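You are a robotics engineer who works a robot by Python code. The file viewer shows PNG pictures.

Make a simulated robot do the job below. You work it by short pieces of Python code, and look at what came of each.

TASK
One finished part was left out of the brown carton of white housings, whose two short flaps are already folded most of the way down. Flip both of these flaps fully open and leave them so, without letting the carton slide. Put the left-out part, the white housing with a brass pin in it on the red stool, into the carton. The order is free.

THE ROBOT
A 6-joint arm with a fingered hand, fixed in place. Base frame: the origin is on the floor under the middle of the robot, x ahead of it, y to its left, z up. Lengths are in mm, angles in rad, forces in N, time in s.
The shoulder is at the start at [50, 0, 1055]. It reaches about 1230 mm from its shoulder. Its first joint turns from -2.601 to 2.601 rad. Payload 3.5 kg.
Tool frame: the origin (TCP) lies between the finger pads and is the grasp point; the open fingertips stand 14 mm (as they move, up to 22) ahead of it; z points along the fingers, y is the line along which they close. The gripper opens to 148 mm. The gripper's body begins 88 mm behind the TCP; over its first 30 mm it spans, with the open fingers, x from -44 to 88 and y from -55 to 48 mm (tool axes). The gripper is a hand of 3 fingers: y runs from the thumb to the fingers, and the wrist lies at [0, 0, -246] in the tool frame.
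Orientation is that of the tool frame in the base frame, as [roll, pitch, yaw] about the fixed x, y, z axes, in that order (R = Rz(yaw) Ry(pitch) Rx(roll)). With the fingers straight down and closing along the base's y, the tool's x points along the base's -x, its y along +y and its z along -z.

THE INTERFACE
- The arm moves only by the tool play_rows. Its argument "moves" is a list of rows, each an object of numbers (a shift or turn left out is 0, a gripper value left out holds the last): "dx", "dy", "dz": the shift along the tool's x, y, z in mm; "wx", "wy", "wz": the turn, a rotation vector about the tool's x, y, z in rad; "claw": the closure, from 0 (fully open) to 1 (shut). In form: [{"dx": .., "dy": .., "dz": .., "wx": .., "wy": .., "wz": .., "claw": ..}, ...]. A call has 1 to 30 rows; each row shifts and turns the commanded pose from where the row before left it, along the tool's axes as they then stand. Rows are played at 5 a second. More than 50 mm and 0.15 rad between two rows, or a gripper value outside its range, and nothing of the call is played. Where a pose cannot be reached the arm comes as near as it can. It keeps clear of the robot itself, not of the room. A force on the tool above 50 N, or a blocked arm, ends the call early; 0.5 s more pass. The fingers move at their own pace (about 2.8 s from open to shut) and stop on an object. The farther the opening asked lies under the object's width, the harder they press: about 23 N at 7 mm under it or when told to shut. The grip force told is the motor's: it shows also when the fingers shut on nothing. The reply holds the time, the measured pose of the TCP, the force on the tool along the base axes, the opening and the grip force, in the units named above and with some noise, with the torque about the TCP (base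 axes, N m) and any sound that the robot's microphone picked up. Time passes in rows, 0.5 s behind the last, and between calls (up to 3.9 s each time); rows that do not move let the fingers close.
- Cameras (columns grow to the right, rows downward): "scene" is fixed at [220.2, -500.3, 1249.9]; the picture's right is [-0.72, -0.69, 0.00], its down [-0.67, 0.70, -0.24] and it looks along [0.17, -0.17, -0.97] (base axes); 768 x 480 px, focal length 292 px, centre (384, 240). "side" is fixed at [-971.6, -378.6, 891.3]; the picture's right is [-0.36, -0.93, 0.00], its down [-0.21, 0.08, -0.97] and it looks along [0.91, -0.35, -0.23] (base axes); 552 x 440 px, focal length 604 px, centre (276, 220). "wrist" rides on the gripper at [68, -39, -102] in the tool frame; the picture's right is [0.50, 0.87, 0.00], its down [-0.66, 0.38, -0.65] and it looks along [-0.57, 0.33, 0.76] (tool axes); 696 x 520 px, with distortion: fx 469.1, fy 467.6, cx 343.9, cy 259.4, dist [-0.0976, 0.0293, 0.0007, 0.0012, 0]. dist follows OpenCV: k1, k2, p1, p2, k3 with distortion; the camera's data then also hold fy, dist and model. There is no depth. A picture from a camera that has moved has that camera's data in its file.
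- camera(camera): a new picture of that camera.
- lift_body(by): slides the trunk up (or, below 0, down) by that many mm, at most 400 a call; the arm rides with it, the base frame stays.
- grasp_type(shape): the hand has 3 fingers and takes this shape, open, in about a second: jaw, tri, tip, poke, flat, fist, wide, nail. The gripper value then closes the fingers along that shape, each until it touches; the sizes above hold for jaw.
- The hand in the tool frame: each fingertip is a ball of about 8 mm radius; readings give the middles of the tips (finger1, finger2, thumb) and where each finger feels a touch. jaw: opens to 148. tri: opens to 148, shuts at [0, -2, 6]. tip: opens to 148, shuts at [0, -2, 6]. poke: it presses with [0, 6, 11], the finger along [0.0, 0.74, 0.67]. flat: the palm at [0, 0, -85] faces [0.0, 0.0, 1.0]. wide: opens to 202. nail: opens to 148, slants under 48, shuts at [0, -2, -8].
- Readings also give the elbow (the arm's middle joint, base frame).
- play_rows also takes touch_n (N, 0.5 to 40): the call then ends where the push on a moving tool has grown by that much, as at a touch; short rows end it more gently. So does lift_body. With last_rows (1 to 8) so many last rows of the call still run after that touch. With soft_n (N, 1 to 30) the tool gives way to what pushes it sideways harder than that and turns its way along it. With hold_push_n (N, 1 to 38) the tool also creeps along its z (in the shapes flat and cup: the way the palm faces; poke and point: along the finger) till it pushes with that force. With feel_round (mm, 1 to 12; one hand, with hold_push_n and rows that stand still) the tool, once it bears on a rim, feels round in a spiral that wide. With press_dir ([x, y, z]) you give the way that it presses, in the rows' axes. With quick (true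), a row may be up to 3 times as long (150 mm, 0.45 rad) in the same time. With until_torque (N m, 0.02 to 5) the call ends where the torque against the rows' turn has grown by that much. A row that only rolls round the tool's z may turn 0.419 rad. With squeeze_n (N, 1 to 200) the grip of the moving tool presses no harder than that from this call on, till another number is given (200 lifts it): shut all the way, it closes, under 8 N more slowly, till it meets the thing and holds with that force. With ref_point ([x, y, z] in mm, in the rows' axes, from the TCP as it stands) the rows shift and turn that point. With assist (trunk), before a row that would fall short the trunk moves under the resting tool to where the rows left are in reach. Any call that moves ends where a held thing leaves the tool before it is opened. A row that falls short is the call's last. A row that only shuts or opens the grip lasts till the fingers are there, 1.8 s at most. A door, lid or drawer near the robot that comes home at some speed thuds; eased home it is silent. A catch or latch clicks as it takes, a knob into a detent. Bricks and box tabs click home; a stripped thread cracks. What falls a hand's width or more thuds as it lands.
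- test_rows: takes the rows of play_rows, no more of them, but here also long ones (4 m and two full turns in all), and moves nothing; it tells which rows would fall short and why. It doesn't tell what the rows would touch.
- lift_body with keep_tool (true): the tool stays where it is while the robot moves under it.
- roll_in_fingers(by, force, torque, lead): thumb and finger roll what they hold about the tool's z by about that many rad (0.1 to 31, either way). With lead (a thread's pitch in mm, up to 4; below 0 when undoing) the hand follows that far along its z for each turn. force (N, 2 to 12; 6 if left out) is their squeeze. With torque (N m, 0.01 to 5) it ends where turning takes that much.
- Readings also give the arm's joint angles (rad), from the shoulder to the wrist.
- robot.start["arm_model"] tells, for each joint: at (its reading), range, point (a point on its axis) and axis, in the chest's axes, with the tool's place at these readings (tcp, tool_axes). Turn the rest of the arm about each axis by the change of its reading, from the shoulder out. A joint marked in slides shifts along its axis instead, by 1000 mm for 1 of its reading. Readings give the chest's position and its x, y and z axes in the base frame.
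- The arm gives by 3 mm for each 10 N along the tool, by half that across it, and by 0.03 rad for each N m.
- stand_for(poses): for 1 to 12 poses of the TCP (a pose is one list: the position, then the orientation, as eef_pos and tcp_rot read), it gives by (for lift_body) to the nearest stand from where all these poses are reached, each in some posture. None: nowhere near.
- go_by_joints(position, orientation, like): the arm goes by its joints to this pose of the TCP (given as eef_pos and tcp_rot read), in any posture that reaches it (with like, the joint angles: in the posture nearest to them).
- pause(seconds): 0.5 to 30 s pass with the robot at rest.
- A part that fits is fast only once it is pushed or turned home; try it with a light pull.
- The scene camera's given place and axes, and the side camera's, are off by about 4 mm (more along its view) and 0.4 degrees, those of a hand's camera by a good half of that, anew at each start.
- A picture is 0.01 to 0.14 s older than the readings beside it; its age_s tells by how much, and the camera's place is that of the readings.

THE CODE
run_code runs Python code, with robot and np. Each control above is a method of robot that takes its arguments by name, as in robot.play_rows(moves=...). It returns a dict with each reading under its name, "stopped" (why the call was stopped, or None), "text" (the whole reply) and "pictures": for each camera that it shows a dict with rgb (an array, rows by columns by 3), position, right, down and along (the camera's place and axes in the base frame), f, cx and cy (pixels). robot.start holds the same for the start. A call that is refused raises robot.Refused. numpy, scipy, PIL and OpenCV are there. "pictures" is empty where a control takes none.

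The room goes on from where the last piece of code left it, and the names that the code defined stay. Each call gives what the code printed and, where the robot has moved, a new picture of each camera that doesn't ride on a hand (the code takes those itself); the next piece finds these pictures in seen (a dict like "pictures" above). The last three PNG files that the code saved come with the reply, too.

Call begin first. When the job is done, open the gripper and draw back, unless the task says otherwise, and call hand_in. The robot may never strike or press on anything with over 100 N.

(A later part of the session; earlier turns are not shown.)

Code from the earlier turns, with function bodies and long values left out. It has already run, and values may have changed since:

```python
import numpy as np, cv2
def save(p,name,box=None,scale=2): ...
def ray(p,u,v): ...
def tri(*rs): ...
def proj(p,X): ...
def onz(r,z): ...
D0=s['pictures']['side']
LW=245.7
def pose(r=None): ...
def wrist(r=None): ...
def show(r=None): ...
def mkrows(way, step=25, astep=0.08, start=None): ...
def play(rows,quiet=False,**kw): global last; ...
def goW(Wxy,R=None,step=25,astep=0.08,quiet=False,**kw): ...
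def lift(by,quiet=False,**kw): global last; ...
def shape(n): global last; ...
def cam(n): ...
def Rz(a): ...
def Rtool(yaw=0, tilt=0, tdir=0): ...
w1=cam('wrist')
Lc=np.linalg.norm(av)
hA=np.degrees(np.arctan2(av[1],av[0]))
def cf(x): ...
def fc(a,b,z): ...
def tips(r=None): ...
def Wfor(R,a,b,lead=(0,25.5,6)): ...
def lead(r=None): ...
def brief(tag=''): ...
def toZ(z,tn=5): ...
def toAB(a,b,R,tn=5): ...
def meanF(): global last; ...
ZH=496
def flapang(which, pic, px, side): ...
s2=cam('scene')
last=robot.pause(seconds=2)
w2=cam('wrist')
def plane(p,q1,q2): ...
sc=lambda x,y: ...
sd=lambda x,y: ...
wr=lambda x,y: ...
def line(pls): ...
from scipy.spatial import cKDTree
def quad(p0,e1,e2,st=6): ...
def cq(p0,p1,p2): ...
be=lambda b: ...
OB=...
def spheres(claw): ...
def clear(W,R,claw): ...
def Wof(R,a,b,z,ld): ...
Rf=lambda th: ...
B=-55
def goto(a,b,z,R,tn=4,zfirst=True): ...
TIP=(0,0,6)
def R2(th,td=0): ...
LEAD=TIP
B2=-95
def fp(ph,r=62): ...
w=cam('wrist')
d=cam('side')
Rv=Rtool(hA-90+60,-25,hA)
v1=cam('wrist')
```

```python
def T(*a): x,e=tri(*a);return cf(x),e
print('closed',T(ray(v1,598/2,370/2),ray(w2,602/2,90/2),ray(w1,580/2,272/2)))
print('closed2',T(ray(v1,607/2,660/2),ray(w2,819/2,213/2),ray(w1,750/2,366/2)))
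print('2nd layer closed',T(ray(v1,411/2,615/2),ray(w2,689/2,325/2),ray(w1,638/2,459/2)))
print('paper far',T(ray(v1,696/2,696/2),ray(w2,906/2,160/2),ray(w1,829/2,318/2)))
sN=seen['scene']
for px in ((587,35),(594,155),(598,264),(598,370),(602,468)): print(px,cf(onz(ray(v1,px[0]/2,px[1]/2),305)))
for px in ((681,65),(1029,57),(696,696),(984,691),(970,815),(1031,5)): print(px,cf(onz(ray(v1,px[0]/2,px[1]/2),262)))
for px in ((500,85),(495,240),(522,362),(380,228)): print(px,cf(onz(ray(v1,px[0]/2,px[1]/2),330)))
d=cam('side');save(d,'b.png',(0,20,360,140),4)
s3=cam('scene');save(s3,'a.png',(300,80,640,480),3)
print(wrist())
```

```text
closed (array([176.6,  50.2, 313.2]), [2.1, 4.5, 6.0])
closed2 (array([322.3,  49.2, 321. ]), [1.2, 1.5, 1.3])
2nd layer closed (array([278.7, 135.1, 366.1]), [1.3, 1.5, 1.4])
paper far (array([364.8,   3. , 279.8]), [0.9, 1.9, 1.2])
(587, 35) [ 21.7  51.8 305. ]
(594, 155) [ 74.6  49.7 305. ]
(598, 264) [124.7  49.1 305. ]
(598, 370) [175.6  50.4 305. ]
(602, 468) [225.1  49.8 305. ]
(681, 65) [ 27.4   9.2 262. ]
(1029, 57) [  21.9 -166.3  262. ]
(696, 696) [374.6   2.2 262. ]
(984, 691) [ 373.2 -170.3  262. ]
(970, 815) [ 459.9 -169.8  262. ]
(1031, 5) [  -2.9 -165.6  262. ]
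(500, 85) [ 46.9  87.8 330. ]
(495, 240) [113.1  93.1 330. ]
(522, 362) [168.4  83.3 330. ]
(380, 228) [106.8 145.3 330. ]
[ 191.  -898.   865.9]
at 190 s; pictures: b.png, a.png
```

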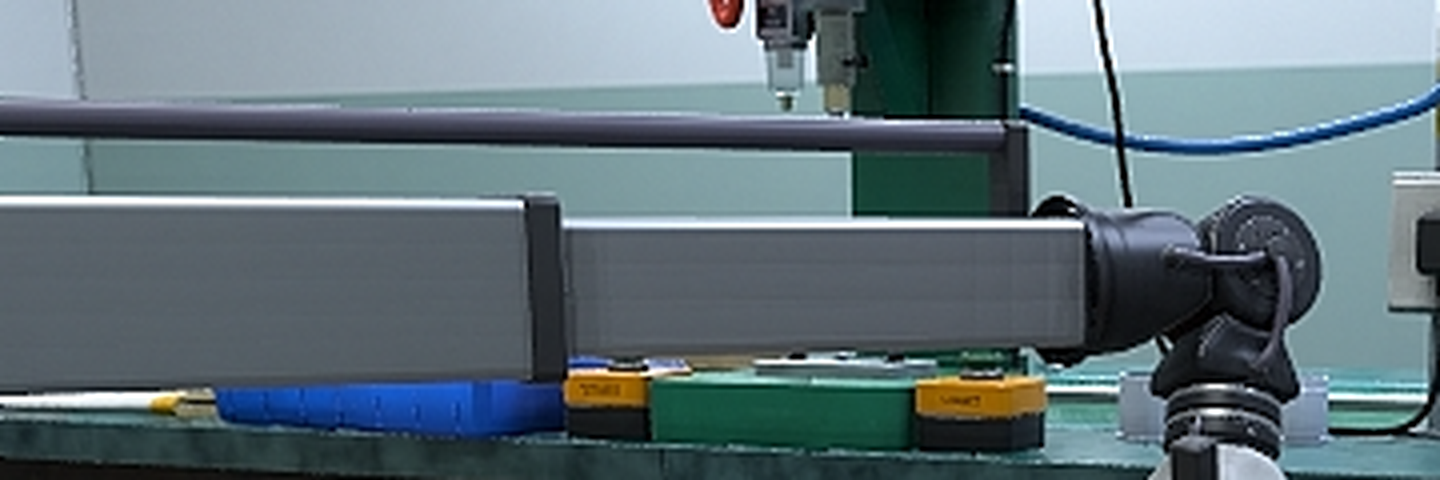

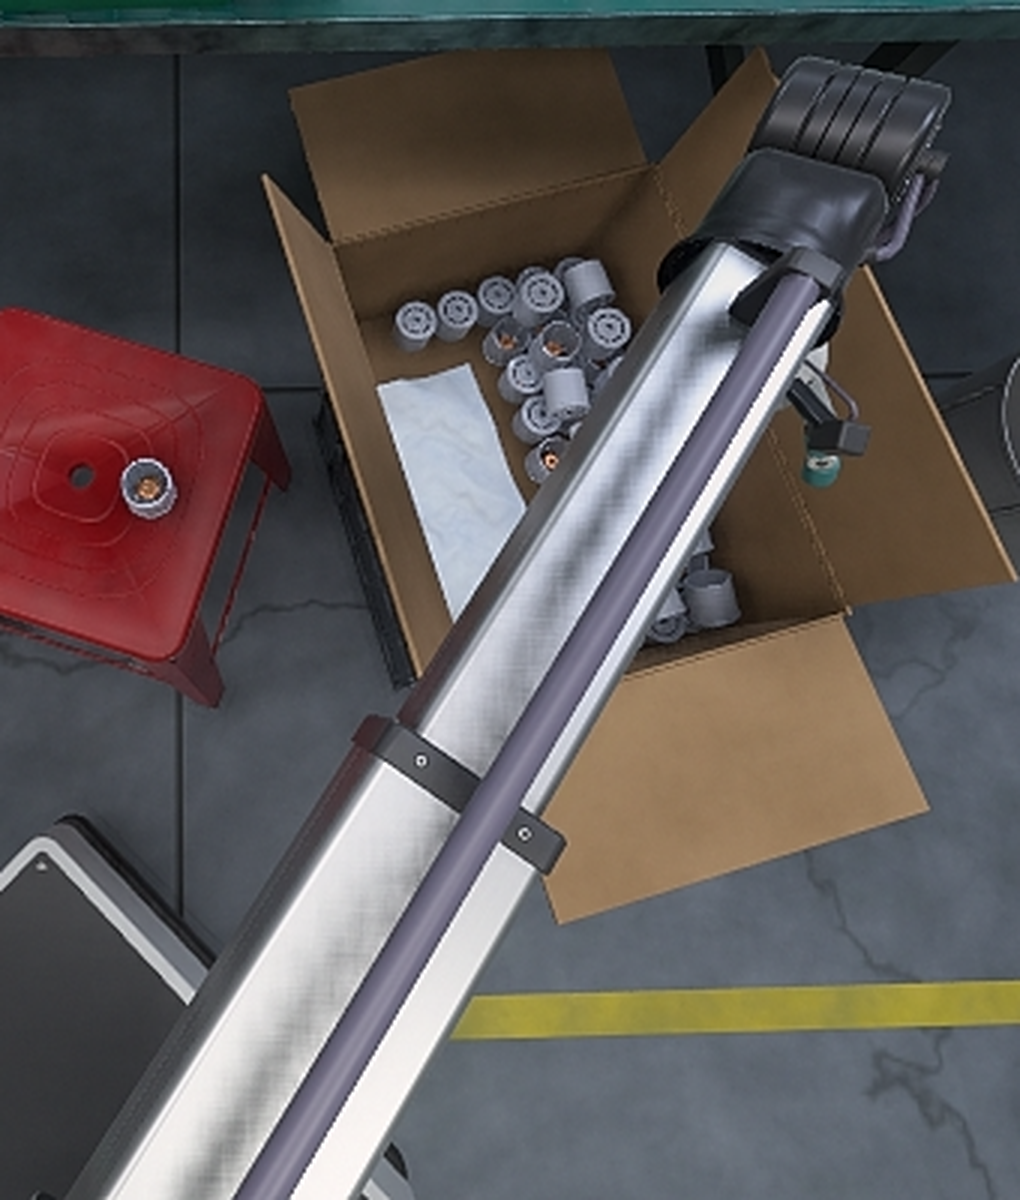

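```python
col=onz(ray(s3,300+470/3,80+797/3),866+42);print('collar radial',np.linalg.norm(col[:2]-[50,0]),'wrist radial',np.linalg.norm(wrist()[:2]-[50,0]),last['joint angles'])
print('L flap tip',T(ray(d,158.3,216.3),ray(s2,449,327)), T(ray(d,221.5,178),ray(s3,300+264/3,80+174/3)))
OB['Lflap']=cq((2,-163,497),(446,-163,497),(2,-234,651))
OB['pile']=np.vstack([cq((0,26,277),(448,26,277),(0,26,321)),cq((0,26,321),(448,26,321),(0,62,321)),cq((0,60,321),(448,60,321),(0,60,368)),cq((0,60,368),(448,60,368),(0,163,368))])
OB['walls']=np.vstack([cq((2,-161,277),(446,-161,277),(2,-161,499)),cq((2,161,277),(446,161,277),(2,161,499)),cq((2,-163,277),(2,163,277),(2,-163,499)),cq((446,-163,277),(446,163,277),(446,-163,499)),cq((0,-160,499),(0,160,499),(-160,-160,501))])
KD={k:cKDTree(v) for k,v in OB.items()}
def beamd(W,pts_):
    u=np.r_[W[:2]-[50,0],0];L=np.linalg.norm(u);u/=L;v=np.array([-u[1],u[0],0])
    X=pts_-W;t=-(X@u);y=np.abs(X@v);z=np.abs(X[:,2])
    q3=0.246+(L-909)*0.55/1000;tc=q3*1000+ COL0
    def box(t0,t1,h): 
        D=np.stack([np.maximum(t0-t,t-t1),y-h,z-h],1);return np.linalg.norm(np.maximum(D,0),axis=1)+np.minimum(D.max(1),0)
    D=np.stack([np.maximum(35-t,t-100),np.hypot(y,z)-43],1);fl=np.linalg.norm(np.maximum(D,0),axis=1)+np.minimum(D.max(1),0)
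    return min(box(90,L,32).min(),box(tc-25,L,44).min(),fl.min())
COL0=909-np.linalg.norm(col[:2]-[50,0])-246
def clear2(W,R,claw,keys=('Lflap','Rflap','walls','pile')):
    p=W+LW*R[:,2];S=[(n,p+R@np.array(c,float),r) for n,c,r in spheres(claw)]
    S[0]=('wrist',W,50)
    out={}
    for k in keys:
        dd=KD[k].query(np.array([x for _,x,_ in S]))[0]-np.array([r for *_,r in S]);i=dd.argmin();o=(dd[i],S[i][0])
        if k in('Lflap','walls','bench'):
            pp=OB[k];b_=beamd(W,pp[pp[:,2]>480])
            if b_<o[0]: o=(b_,'beam')
        out[k]=(round(float(o[0]),1),o[1])
    return out
HB=40
def placepose(x,gap=0):
    a,b,th,td,yaw=x;R=Rtool(yaw,th,td)
    W=fc(a,b,278+gap+22*abs(np.sin(np.radians(th))))-R[:,2]*(LW+HB);return W,R
from scipy.optimize import minimize
def cost(x):
    W,R=placepose(x);c=clear2(W,R,0.62);v=np.array([t[0] for t in c.values()]+[x[0]-24,4-x[1]+10])
    return np.log(np.exp(-v/2).sum())*2
res=[]
for yaw in (-30,-60,-90,-120,-150,-180):
    r=minimize(cost,[80,-20,16,hA+90,yaw],method='Nelder-Mead',options=dict(maxfev=500,initial_simplex=np.array([80,-20,16,hA+90,yaw])+np.vstack([np.zeros(5),np.diag([10,10,4,15,15])])))
    W,R=placepose(r.x);print(r.x,cf(W),clear2(W,R,0.62));res.append(r)
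```

```text
collar radial 537.301016789865 wrist radial 908.991166802328 [1.414, 0.0, 0.223, 0.246, -0.332, -1.847, -1.962]
L flap tip (array([   6.1, -231.9,  649.3]), [3.4, 3.4]) (array([ 444. , -234. ,  650.7]), [1.1, 1.1])
[ 87.9 -39.5  14.2  30.7  31.9] [ 54.7  22.4 560.3] {'Lflap': (18.0, 'beam'), 'Rflap': (95.5, 'wrist'), 'walls': (18.6, 'fore'), 'pile': (17.5, 'fing')}
[ 50.4   2.3  16.5  65.3 -73.9] [ 59.4  83.2 558.1] {'Lflap': (34.9, 'beam'), 'Rflap': (34.7, 'wrist'), 'walls': (2.5, 'cam'), 'pile': (-4.0, 'fing')}
[ 71.1 -20.5  15.8  37.1 -55.1] [ 42.2  51.6 558.9] {'Lflap': (35.7, 'beam'), 'Rflap': (66.3, 'wrist'), 'walls': (5.6, 'fore'), 'pile': (-5.7, 'fing')}
[ 109.3  -30.6   14.   -23.4 -126.9] [ 40.9 -21.4 560.6] {'Lflap': (10.9, 'beam'), 'Rflap': (139.2, 'wrist'), 'walls': (10.8, 'cam'), 'pile': (10.4, 'fing')}
[  94.9  -29.1   10.9  -28.9 -130.7] [ 41.1 -27.1 562.7] {'Lflap': (9.5, 'beam'), 'Rflap': (145.0, 'wrist'), 'walls': (9.3, 'cam'), 'pile': (9.1, 'fing')}
[  91.8   -9.9   12.3   61.9 -206. ] [ 94.9  51.  561.8] {'Lflap': (3.8, 'beam'), 'Rflap': (67.0, 'wrist'), 'walls': (30.0, 'beam'), 'pile': (-0.1, 'fing')}
at 190 s; pictures: none, as the robot has not moved
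```

```python
lift(130)
play(mkrows([(fc(220,-20,0)[:2],Rtool(-90)),((300,-700),Rtool(-200)),((413,-590),Rtool(-295))],step=30,astep=0.12))
goW((413,-590),Rtool(-295))
h1=cam('wrist')
lift(-130)
goW((413,-567),Rtool(-295))
h2=cam('wrist')
save(h1,'a.png',None,1.5);save(h2,'c.png',None,1.5)
```

```text
t 191.5 stop None pos [105.2, -844.2, 771.6] rot [-2.92, -0.372, 2.029] W [ 192.2 -898.4  994.9] F [0.3, 0.7, 0.1] T [-0.03, -0.04, -0.01] grip 147.6 0.1 q [1.414, 0.0, 0.223, 0.246, -0.335, -1.848, -1.962]
t 198.0 stop None pos [363.9, -636.5, 749.0] rot [3.134, 0.0, -1.293] W [ 365.7 -636.   994.7] F [0.4, -0.4, -0.4] T [0.01, -0.02, 0.0] grip 147.6 0.0 q [1.11, 0.0, 0.126, 0.145, -0.007, -1.573, 1.752]
    ["joints allow a turn about the tool's z of: [1.222, -4.712]"]
t 199.6 stop None pos [412.1, -589.6, 747.9] rot [3.139, -0.007, -2.005] W [ 413.4 -588.3  993.6] F [-0.2, 0.1, -0.2] T [0.0, -0.03, -0.01] grip 147.6 0.0 q [1.018, 0.0, 0.115, 0.134, -0.007, -1.569, 2.559]
    ["joints allow a turn about the tool's z of: [0.349, -5.411]"]
t 200.1 stop None pos [412.5, -589.4, 747.9] rot [-3.139, 0.001, -2.004] W [ 411.8 -589.4  993.6] F [-0.2, 0.2, -0.3] T [-0.03, -0.01, -0.04] grip 147.6 0.1 q [1.021, 0.0, 0.117, 0.134, 0.003, -1.571, 2.555]
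    ["joints allow a turn about the tool's z of: [0.349, -5.411]"]
t 202.0 stop None pos [412.7, -588.8, 619.5] rot [-3.139, 0.001, -2.004] W [ 412.  -588.8  865.2] F [-1.0, -0.6, 0.3] T [-0.02, -0.01, 0.0] grip 147.6 0.1 q [1.021, 0.0, 0.117, 0.134, 0.003, -1.571, 2.553]
t 202.7 stop None pos [413.0, -566.0, 619.3] rot [3.138, 0.004, -2.009] W [ 413.4 -567.3  865. ] F [0.8, 0.1, -0.1] T [-0.04, 0.01, -0.01] grip 147.6 0.1 q [1.002, 0.0, 0.108, 0.126, 0.0, -1.574, 2.578]
    ["joints allow a turn about the tool's z of: [0.349, -5.585]"]
at 203 s; pictures: scene, side, a.png, c.png
```

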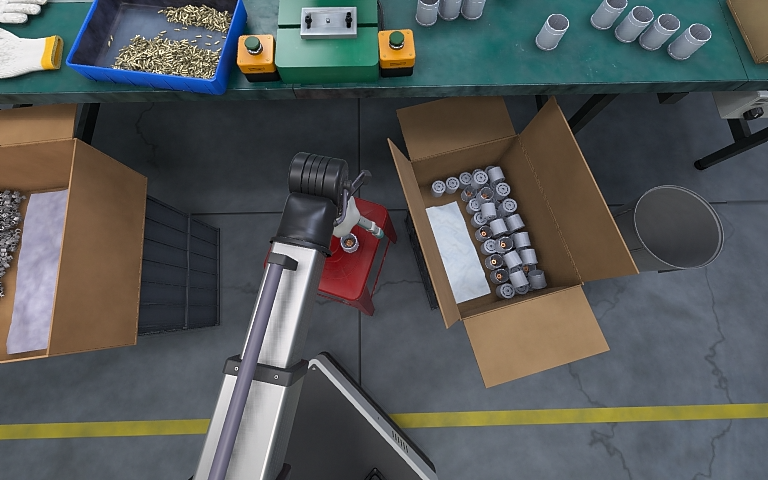

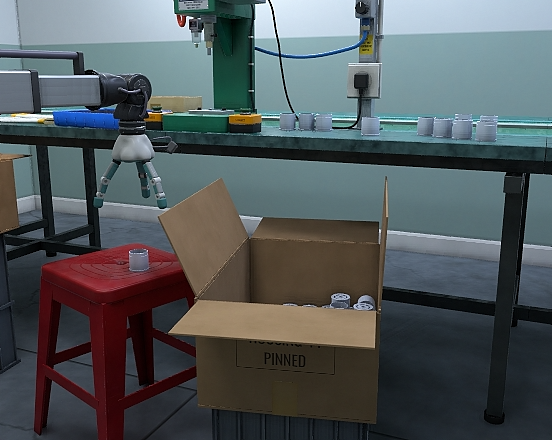

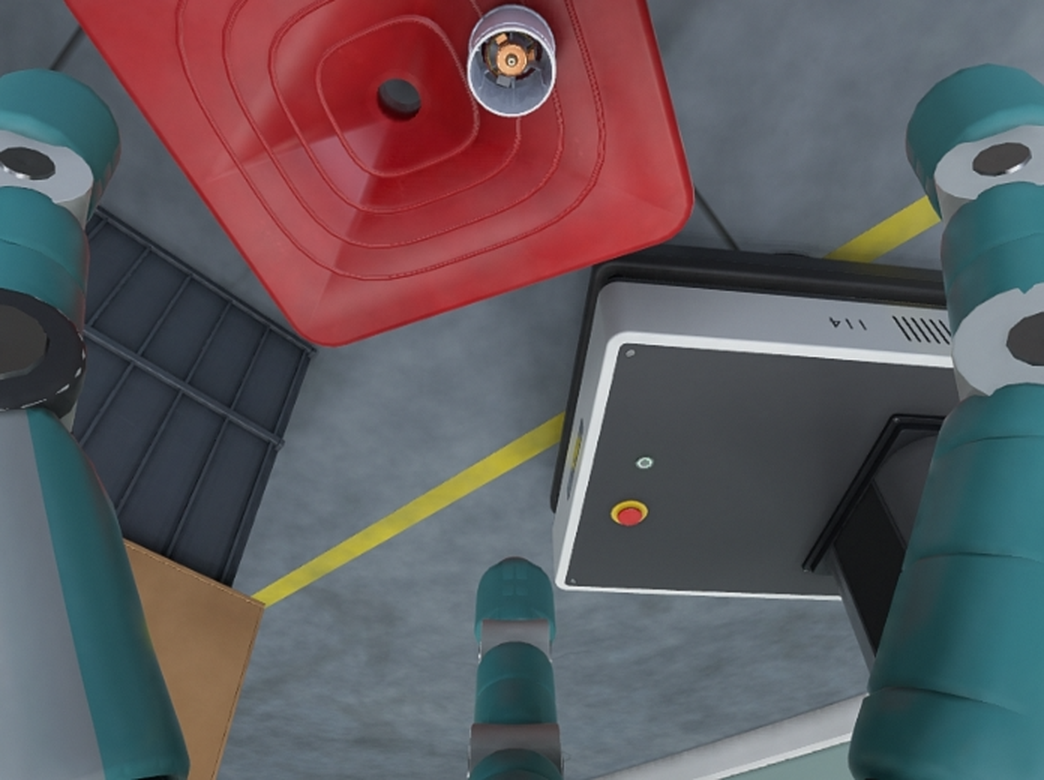

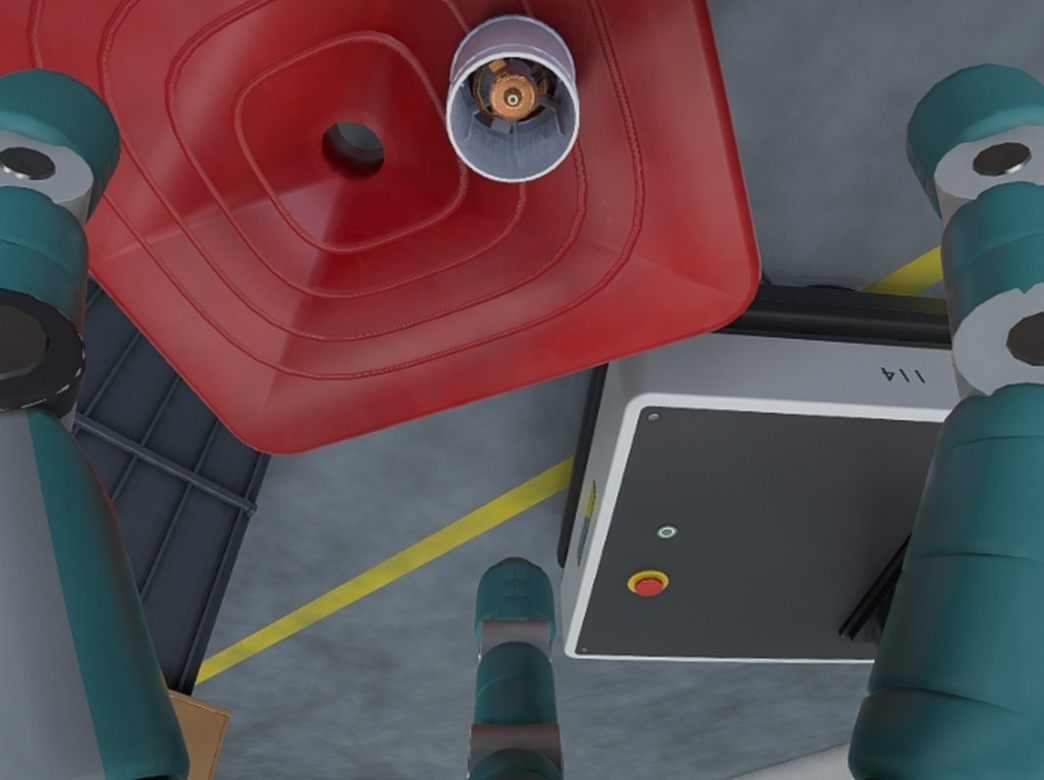

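```python
from scipy.optimize import least_squares
def ext(p,x):
    t=np.linspace(0,2*np.pi,360);q=proj(p,np.stack([x[0]+x[3]*np.cos(t),x[1]+x[3]*np.sin(t),x[2]+0*t],1));return np.array([q[:,0].min(),q[:,0].max(),q[:,1].min(),q[:,1].max()])
obs=[(h1,np.array([467,556,32,117])/1.5-.17),(h2,np.array([446,580,52,182])/1.5-.17),(D0,np.array([387/3,446/3,140+326/3,140+341/3])-.33)]
r=least_squares(lambda x:np.concatenate([(ext(p,x)-o)*(0.5 if p is D0 else 1) for p,o in obs]),[413,-567,501,22]);print(r.x,r.fun)
HC=r.x.copy()
print('bottom z',[ (z,proj(D0,[HC[0]-20,HC[1]+5,z])[0]) for z in (450,455,460)],140+394/3)
play([{'claw':0.42}]+[{}],quiet=True)
goW(HC[:2],Rtool(-295))
lift(535-pose()[0][2],touch_n=4)
h3=cam('wrist');save(h3,'c.png',None,1.5)
d=cam('side');save(d,'b.png',(40,130,240,310),4)
print(last['fingertips'])
```

```text
[ 413.5 -565.3  500.2   20.9] [-0.8 -2.2 -1.4  0.6  1.2  0.7  0.2  0.4  0.6 -0.1  0.3  0.3]
bottom z [(450, array([139.3, 274.6])), (455, array([139.2, 272.6])), (460, array([139. , 270.5]))] 271.33333333333337
t 205.3 stop None pos [412.7, -566.1, 618.9] rot [3.138, 0.004, -2.009] W [ 413.1 -567.4  864.6] F [-0.3, 0.5, -0.4] T [-0.02, -0.01, -0.02] grip 85.6 0.1 q [1.0, 0.0, 0.108, 0.126, 0.002, -1.576, 2.58]
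    ["joints allow a turn about the tool's z of: [0.349, -5.585]"]
t 211.1 stop None pos [414.0, -567.0, 535.1] rot [3.138, 0.004, -2.009] W [ 414.4 -568.3  780.8] F [-0.3, 0.2, 0.2] T [0.0, -0.02, -0.01] grip 85.6 0.1 q [1.002, 0.0, 0.108, 0.126, 0.002, -1.576, 2.578]
[[43.9, 25.3, 6.0], [-43.3, 24.5, 5.8], [0.1, -51.0, 6.3]]
at 211 s; pictures: scene, side, c.png, b.png
```

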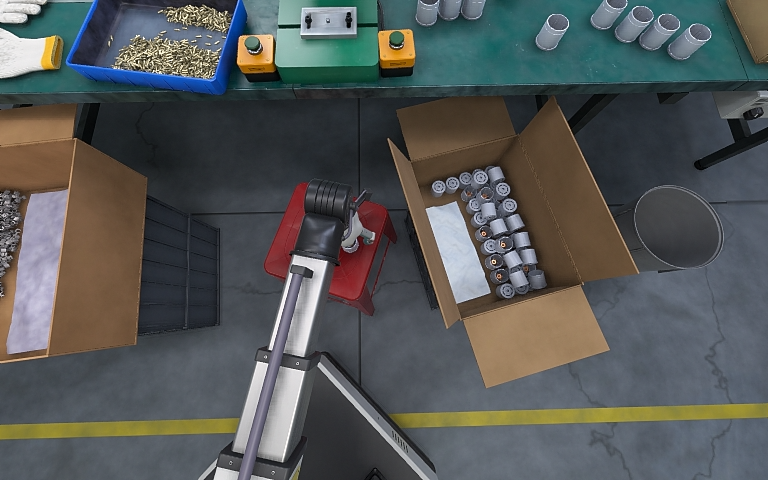

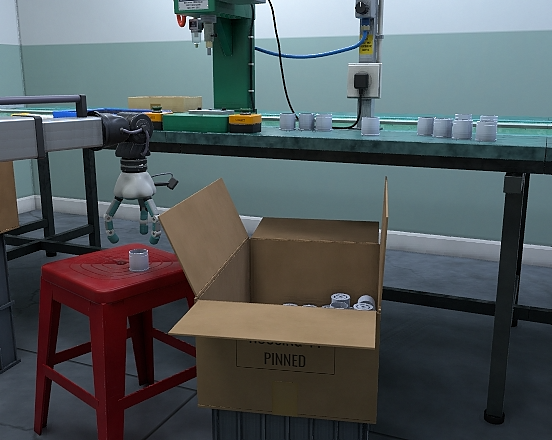

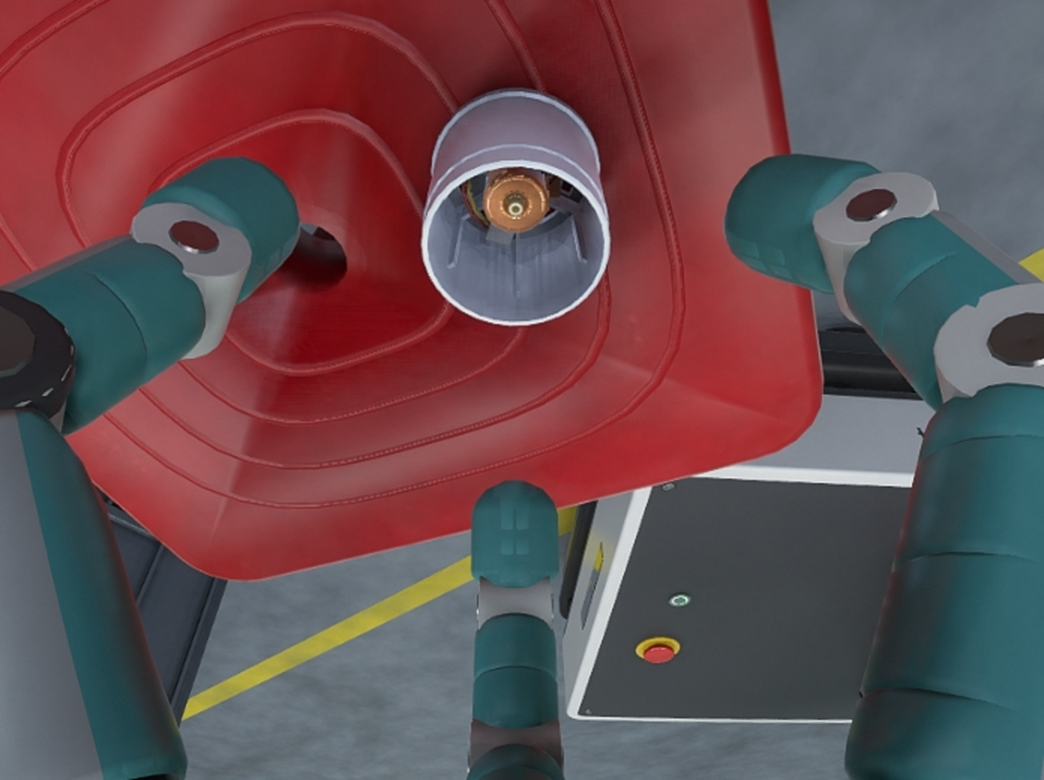

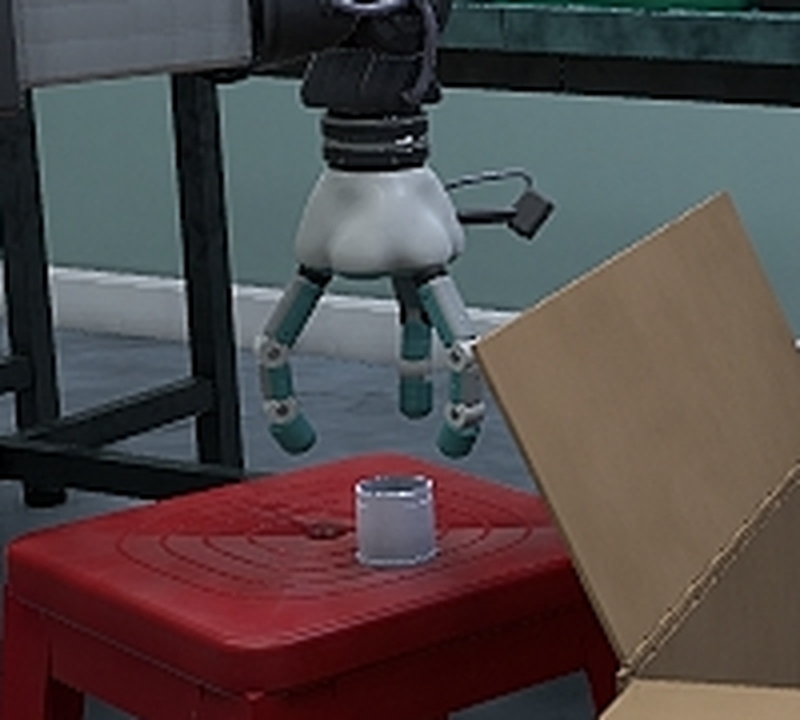

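```python
obs.append((h3,np.array([421,610,159,327])/1.5-.17))
r=least_squares(lambda x:np.concatenate([(ext(p,x)-o)*(0.5 if p is D0 else 1) for p,o in obs]),[413,-567,501,22]);print(r.x,r.fun)
HC=r.x.copy()
goW(HC[:2],Rtool(-295))
lift(HC[2]-6-pose()[0][2],touch_n=3)
play([{'claw':0.6}],squeeze_n=10)
play([{'claw':1.0}]+[{}]*5,squeeze_n=10)
print(last['text'])
h4=cam('wrist');save(h4,'c.png',None,1.5)
d=cam('side');save(d,'b.png',(40,130,240,310),4)
```

```text
[ 412.6 -563.9  494.9   21.4] [ 0.2 -0.7 -1.7  0.9  2.9  2.6 -0.8 -0.2  0.3 -0.2  1.5  1.5 -1.9 -1.7
  1.2 -0.1]
t 211.5 stop None pos [411.8, -563.5, 534.9] rot [-3.136, 0.001, -2.01] W [ 410.5 -563.1  780.6] F [0.1, 0.5, 0.1] T [-0.01, -0.01, 0.0] grip 85.6 0.1 q [1.002, 0.0, 0.105, 0.122, 0.003, -1.566, 2.578]
    ["joints allow a turn about the tool's z of: [0.349, -5.585]"]
t 214.8 stop None pos [411.3, -562.4, 488.8] rot [-3.136, 0.001, -2.01] W [ 410.  -562.   734.5] F [-0.1, 0.4, -0.1] T [0.0, 0.01, 0.0] grip 85.6 0.0 q [1.0, 0.0, 0.105, 0.122, 0.003, -1.567, 2.58]
t 216.2 stop None pos [411.3, -562.4, 488.9] rot [-3.136, 0.001, -2.01] W [ 410.  -562.   734.6] F [0.2, 0.2, -0.4] T [-0.02, -0.01, -0.04] grip 58.2 0.1 q [1.0, 0.0, 0.105, 0.122, 0.003, -1.567, 2.58]
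    ['mean force: [-0.02, 0.04, -0.09]', "joints allow a turn about the tool's z of: [0.349, -5.585]"]
t 218.2 stop None pos [411.3, -562.4, 488.9] rot [-3.136, 0.001, -2.01] W [ 410.  -562.   734.6] F [-0.1, 0.4, -0.4] T [0.04, -0.01, 0.01] grip 38.0 7.3 q [1.0, 0.0, 0.105, 0.122, 0.003, -1.567, 2.58]
    ['mean force: [-0.08, 0.06, 0.26]', 'touch: [[21.3, 12.5, 6.2], [-14.9, 9.7, 6.0], [0.5, -20.5, 6.2]]', "joints allow a turn about the tool's z of: [0.349, -5.585]"]
clock: 218.2
eef_pos: [411.3, -562.4, 488.9]
tcp_rot: [-3.136, 0.001, -2.01]
force: [-0.1, 0.4, -0.4]
mean force: [-0.08, 0.06, 0.26]
ft_torque: [0.04, -0.01, 0.01]
grip_width: 38.0
grip_force: 7.3
shape: jaw
fingertips: [[25.1, 14.1, 6.6], [-21.3, 12.4, 5.7], [-0.6, -26.5, 5.5]]
touch: [[21.3, 12.5, 6.2], [-14.9, 9.7, 6.0], [0.5, -20.5, 6.2]]
joint angles: [1.0, 0.0, 0.105, 0.122, 0.003, -1.567, 2.58]
elbow: [356.7, -476.4, 733.9]
joints allow a turn about the tool's z of: [0.349, -5.585]
trunk travel left (down, up): [-249.0, 721.0]
chest position: [-0.3, -0.3, 734.3]
chest axes: [[1.0, 0.0, 0.0], [0.0, 1.0, 0.0001], [0.0, -0.0001, 1.0]]
at 218 s; pictures: scene, side, c.png, b.png
```

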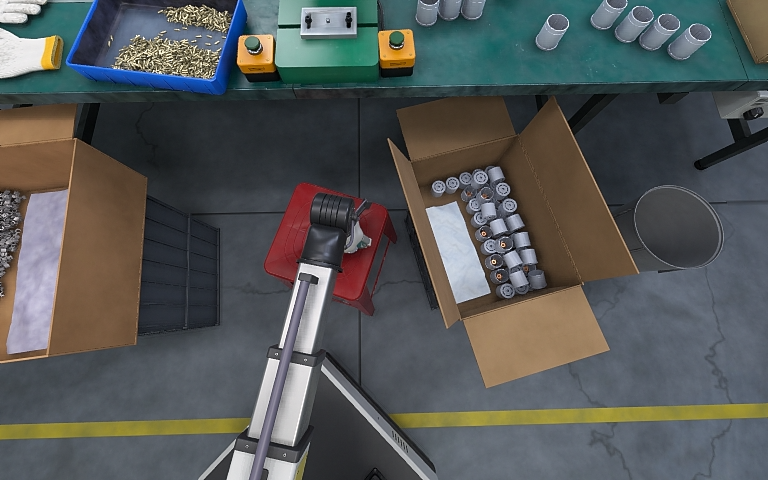

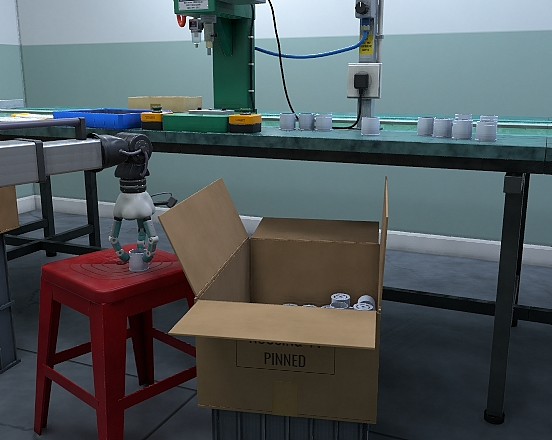

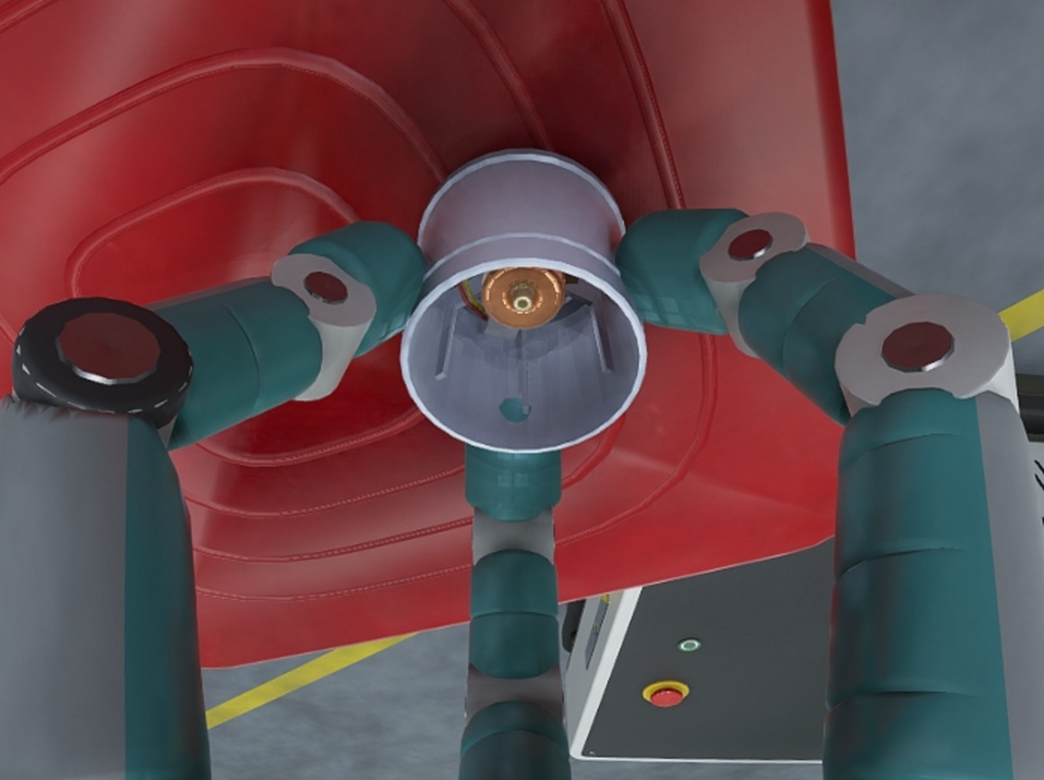

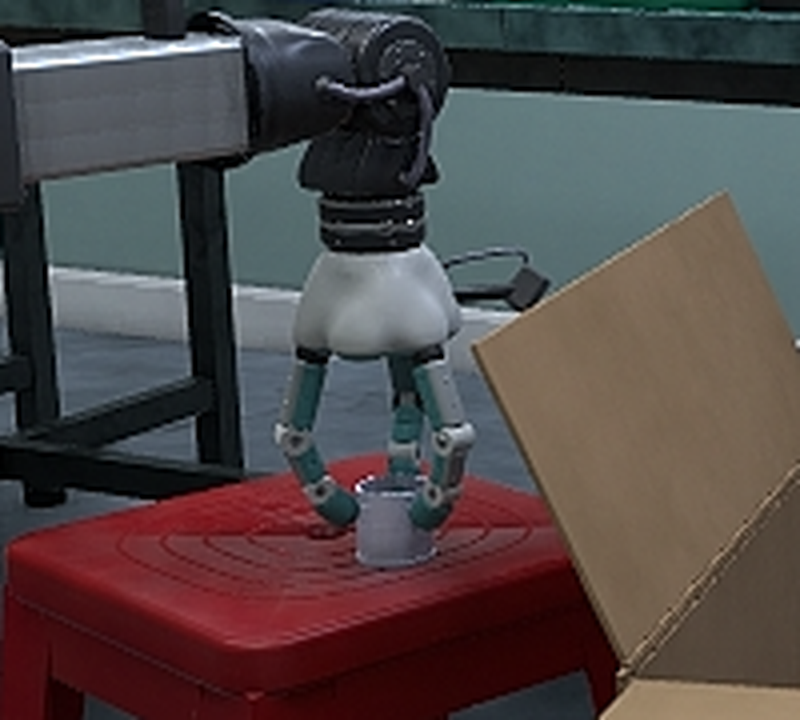

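```python
lift(30,touch_n=6);print([l for l in last['text'].split('\n') if 'touch' in l])
lift(220);print([l for l in last['text'].split('\n') if 'touch' in l])
h5=cam('wrist');save(h5,'c.png',None,1.2)
HB=34
x0=np.array([88,-39,14,31,32])
for k in range(2):
    r=minimize(cost,x0,method='Nelder-Mead',options=dict(maxfev=700,initial_simplex=x0+np.vstack([np.zeros(5),np.diag([8,8,3,12,12])])));x0=r.x
    W,R=placepose(r.x);print(r.x,cf(W),clear2(W,R,0.64))
for dz in (0,20,50,100,150,200,260,330,430): print(dz,clear2(W+[0,0,dz],R,0.64))
```

```text
t 220.9 stop None pos [410.9, -563.4, 518.9] rot [-3.136, 0.001, -2.01] W [ 409.6 -563.   764.6] F [0.7, 0.3, 0.3] T [0.0, -0.01, -0.03] grip 38.0 8.9 q [1.002, 0.0, 0.105, 0.122, 0.003, -1.567, 2.578]
    ['touch: [[20.9, 11.5, 6.5], [-15.2, 10.0, 6.8], [0.9, -21.4, 6.0]]']
['touch: [[20.9, 11.5, 6.5], [-15.2, 10.0, 6.8], [0.9, -21.4, 6.0]]']
t 223.9 stop None pos [412.3, -563.5, 737.7] rot [-3.136, 0.001, -2.01] W [ 411.  -563.1  983.4] F [-0.3, 0.3, 0.2] T [0.01, 0.02, 0.03] grip 37.0 10.1 q [1.0, 0.0, 0.105, 0.122, 0.003, -1.567, 2.58]
    ['touch: [[20.7, 11.6, 5.5], [-14.9, 10.9, 5.9], [0.8, -20.7, 6.1]]']
['touch: [[20.7, 11.6, 5.5], [-14.9, 10.9, 5.9], [0.8, -20.7, 6.1]]']
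[ 94.2 -33.8  12.7  11.8  28.2] [ 48.9   8.1 555.7] {'Lflap': (15.6, 'beam'), 'Rflap': (98.9, 'cam'), 'walls': (13.7, 'fore'), 'pile': (17.4, 'cam')}
[ 87.8 -34.1  12.2  19.8  29.8] [ 50.6  11.7 556. ] {'Lflap': (15.9, 'beam'), 'Rflap': (98.4, 'cam'), 'walls': (14.1, 'fore'), 'pile': (16.6, 'cam')}
0 {'Lflap': (15.9, 'beam'), 'Rflap': (98.4, 'cam'), 'walls': (14.1, 'fore'), 'pile': (16.6, 'cam')}
20 {'Lflap': (20.4, 'beam'), 'Rflap': (84.8, 'cam'), 'walls': (18.3, 'body'), 'pile': (23.7, 'fing')}
50 {'Lflap': (26.9, 'beam'), 'Rflap': (68.9, 'cam'), 'walls': (18.3, 'body'), 'pile': (41.4, 'tip')}
100 {'Lflap': (37.6, 'beam'), 'Rflap': (61.0, 'cam'), 'walls': (18.6, 'fing'), 'pile': (70.7, 'fing')}
150 {'Lflap': (50.2, 'beam'), 'Rflap': (63.4, 'cam'), 'walls': (18.6, 'fing'), 'pile': (103.0, 'tip')}
200 {'Lflap': (83.7, 'beam'), 'Rflap': (65.8, 'cam'), 'walls': (33.5, 'fing'), 'pile': (144.6, 'tip')}
260 {'Lflap': (112.7, 'fing'), 'Rflap': (68.6, 'cam'), 'walls': (74.6, 'tip'), 'pile': (199.4, 'tip')}
330 {'Lflap': (141.9, 'fing'), 'Rflap': (94.7, 'cam'), 'walls': (135.5, 'tip'), 'pile': (266.0, 'tip')}
430 {'Lflap': (186.3, 'tip'), 'Rflap': (173.4, 'cam'), 'walls': (231.3, 'tip'), 'pile': (363.4, 'tip')}
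at 224 s; pictures: scene, side, c.png
```

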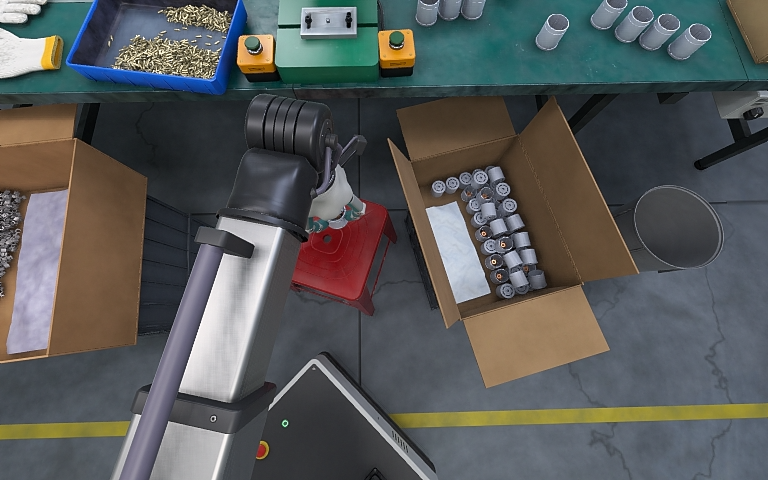

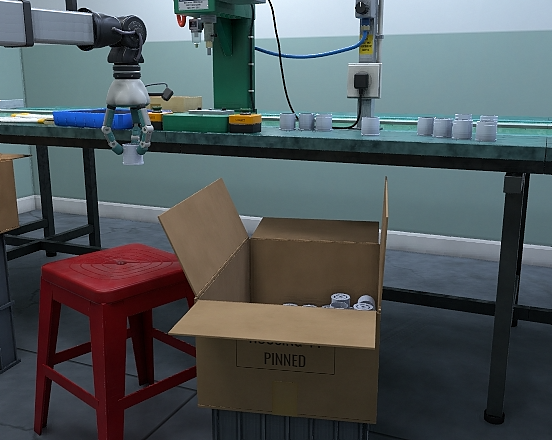

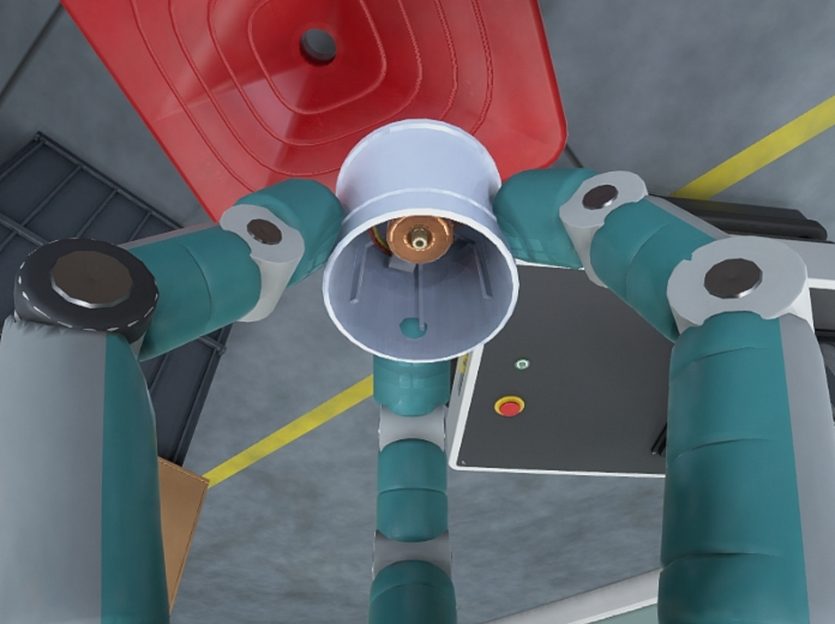

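```python
Rp=Rtool(30-360,13,24);Wp=fc(53,16,556)
print(clear2(Wp,Rp,0.66),cf(Wp+Rp[:,2]*(LW+HB)))
rows=mkrows([((230,-720),Rtool(-312)),(Wp[:2],Rp)],step=25,astep=0.08)
print(len(rows),robot.test_rows(moves=rows)['text'])
play(rows)
goW(Wp[:2],Rp)
lift(790-wrist()[2])
print(cf(wrist()),clear2(wrist(),pose()[1],0.66))
h6=cam('wrist');save(h6,'c.png',None,1.2)
```

```text
{'Lflap': (15.8, 'beam'), 'Rflap': (98.7, 'cam'), 'walls': (14.1, 'beam'), 'pile': (15.0, 'cam')} [ 89.  -35.6 283.5]
20 would fall short: row 16 (row 16: the arm can't take that pose from this posture; short by 10.0 mm and 0.017 rad; no clear posture reaches the last pose from here; with assist the robot looks for a place from which the rows are in reach)
fingertips at the last pose, as now bent (base frame): [[44.0, -779.0, 735.0], [84.0, -759.0, 746.0], [86.0, -802.0, 742.0]]
t 228.4 stop None pos [71.5, -781.7, 745.7] rot [-3.114, 0.218, -2.61] W [  22.3 -802.8  985.5] F [0.0, -0.1, -0.7] T [-0.02, -0.01, -0.01] grip 36.7 9.5 q [1.606, 0.0, 0.173, 0.188, 0.199, -1.663, 2.587]
    ['touch: [[20.3, 11.6, 5.5], [-14.9, 10.7, 6.8], [0.4, -21.0, 5.7]]', "joints allow a turn about the tool's z of: [0.0, 0.0]"]
t 229.2 stop None pos [72.2, -779.8, 746.0] rot [-3.118, 0.231, -2.619] W [  20.6 -802.8  985.1] F [-0.4, -0.7, -1.0] T [-0.02, 0.03, -0.04] grip 37.3 10.2 q [1.607, 0.0, 0.173, 0.188, 0.208, -1.672, 2.594]
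    ['touch: [[21.3, 12.0, 6.1], [-15.1, 11.1, 5.0], [1.0, -20.0, 6.1]]', "joints allow a turn about the tool's z of: [0.0, 0.0]"]
t 232.0 stop None pos [73.2, -778.9, 550.4] rot [-3.118, 0.231, -2.619] W [  21.6 -801.9  789.5] F [-0.5, 0.5, 0.0] T [0.01, -0.02, -0.04] grip 37.2 10.1 q [1.607, 0.0, 0.173, 0.188, 0.209, -1.672, 2.594]
    ['touch: [[21.2, 12.6, 6.5], [-15.7, 10.6, 5.1], [1.3, -20.7, 6.1]]']
[ 53.5  15.5 789.5] {'Lflap': (101.9, 'fing'), 'Rflap': (67.3, 'cam'), 'walls': (59.3, 'fing'), 'pile': (177.0, 'tip')}
at 232 s; pictures: scene, side, c.png
```

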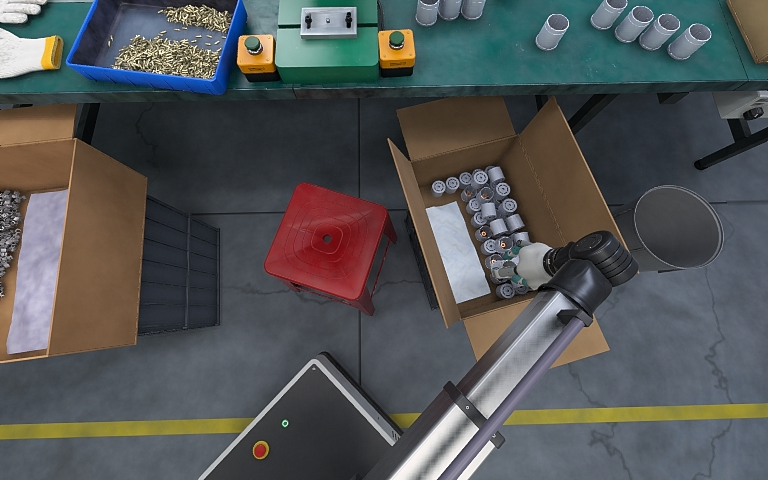

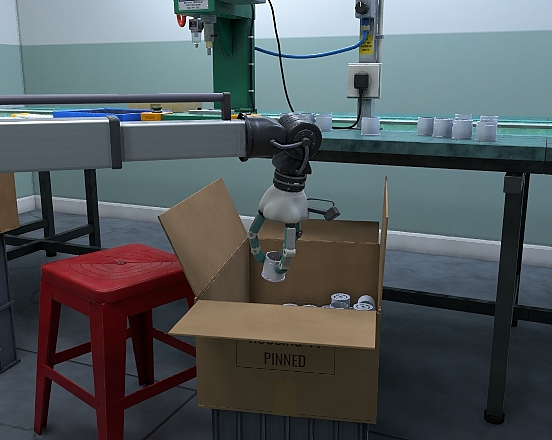

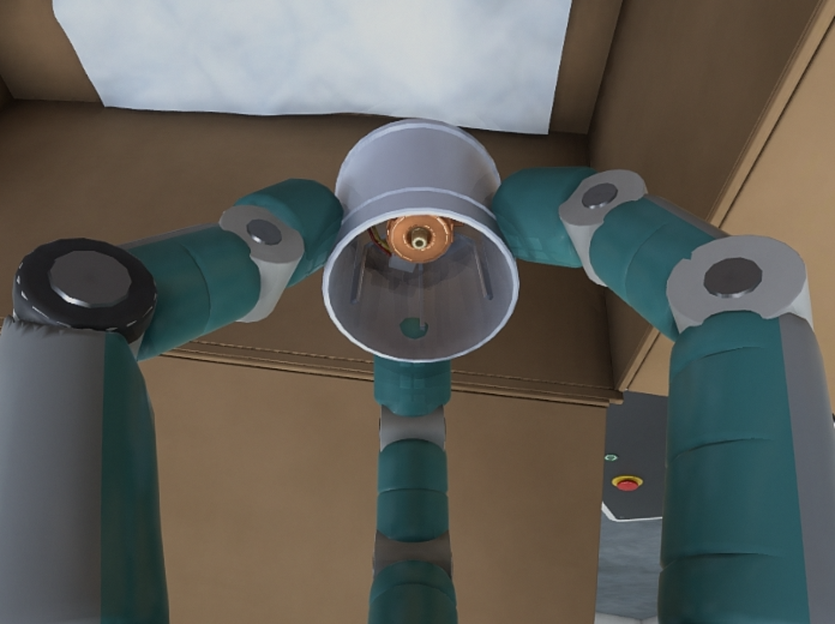

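```python
print(last['chest position'])
def st(): print('W',cf(wrist()),'chest',last['chest position'],clear2(wrist(),pose()[1],0.68),'F',last['force'],last['stopped'])
for z in (700,640,600):
    lift(z-wrist()[2],quiet=True,touch_n=3);st()
    if last['stopped']: break
h6=cam('wrist');save(h6,'c.png',None,1.2)
s4=cam('scene');save(s4,'a.png',(380,190,620,400),4)
d=cam('side');save(d,'b.png',(100,170,420,370),4)
```

```text
[0.3, 0.4, 788.2]
W [ 52.7  15.6 700.1] chest [0.1, 0.2, 700.7] {'Lflap': (47.8, 'beam'), 'Rflap': (62.9, 'cam'), 'walls': (21.9, 'fing'), 'pile': (102.3, 'tip')} F [0.0, -0.1, 0.9] None
W [ 51.3  15.8 639.8] chest [-0.0, 0.3, 640.7] {'Lflap': (35.1, 'beam'), 'Rflap': (60.4, 'cam'), 'walls': (18.9, 'body'), 'pile': (64.4, 'fing')} F [0.4, 0.2, -0.3] None
W [ 51.2  15.7 598.6] chest [0.1, 0.2, 599.7] {'Lflap': (26.1, 'beam'), 'Rflap': (72.8, 'cam'), 'walls': (18.8, 'body'), 'pile': (41.0, 'tip')} F [0.3, -0.1, -0.6] None
at 245 s; pictures: scene, side, c.png, a.png, b.png
```

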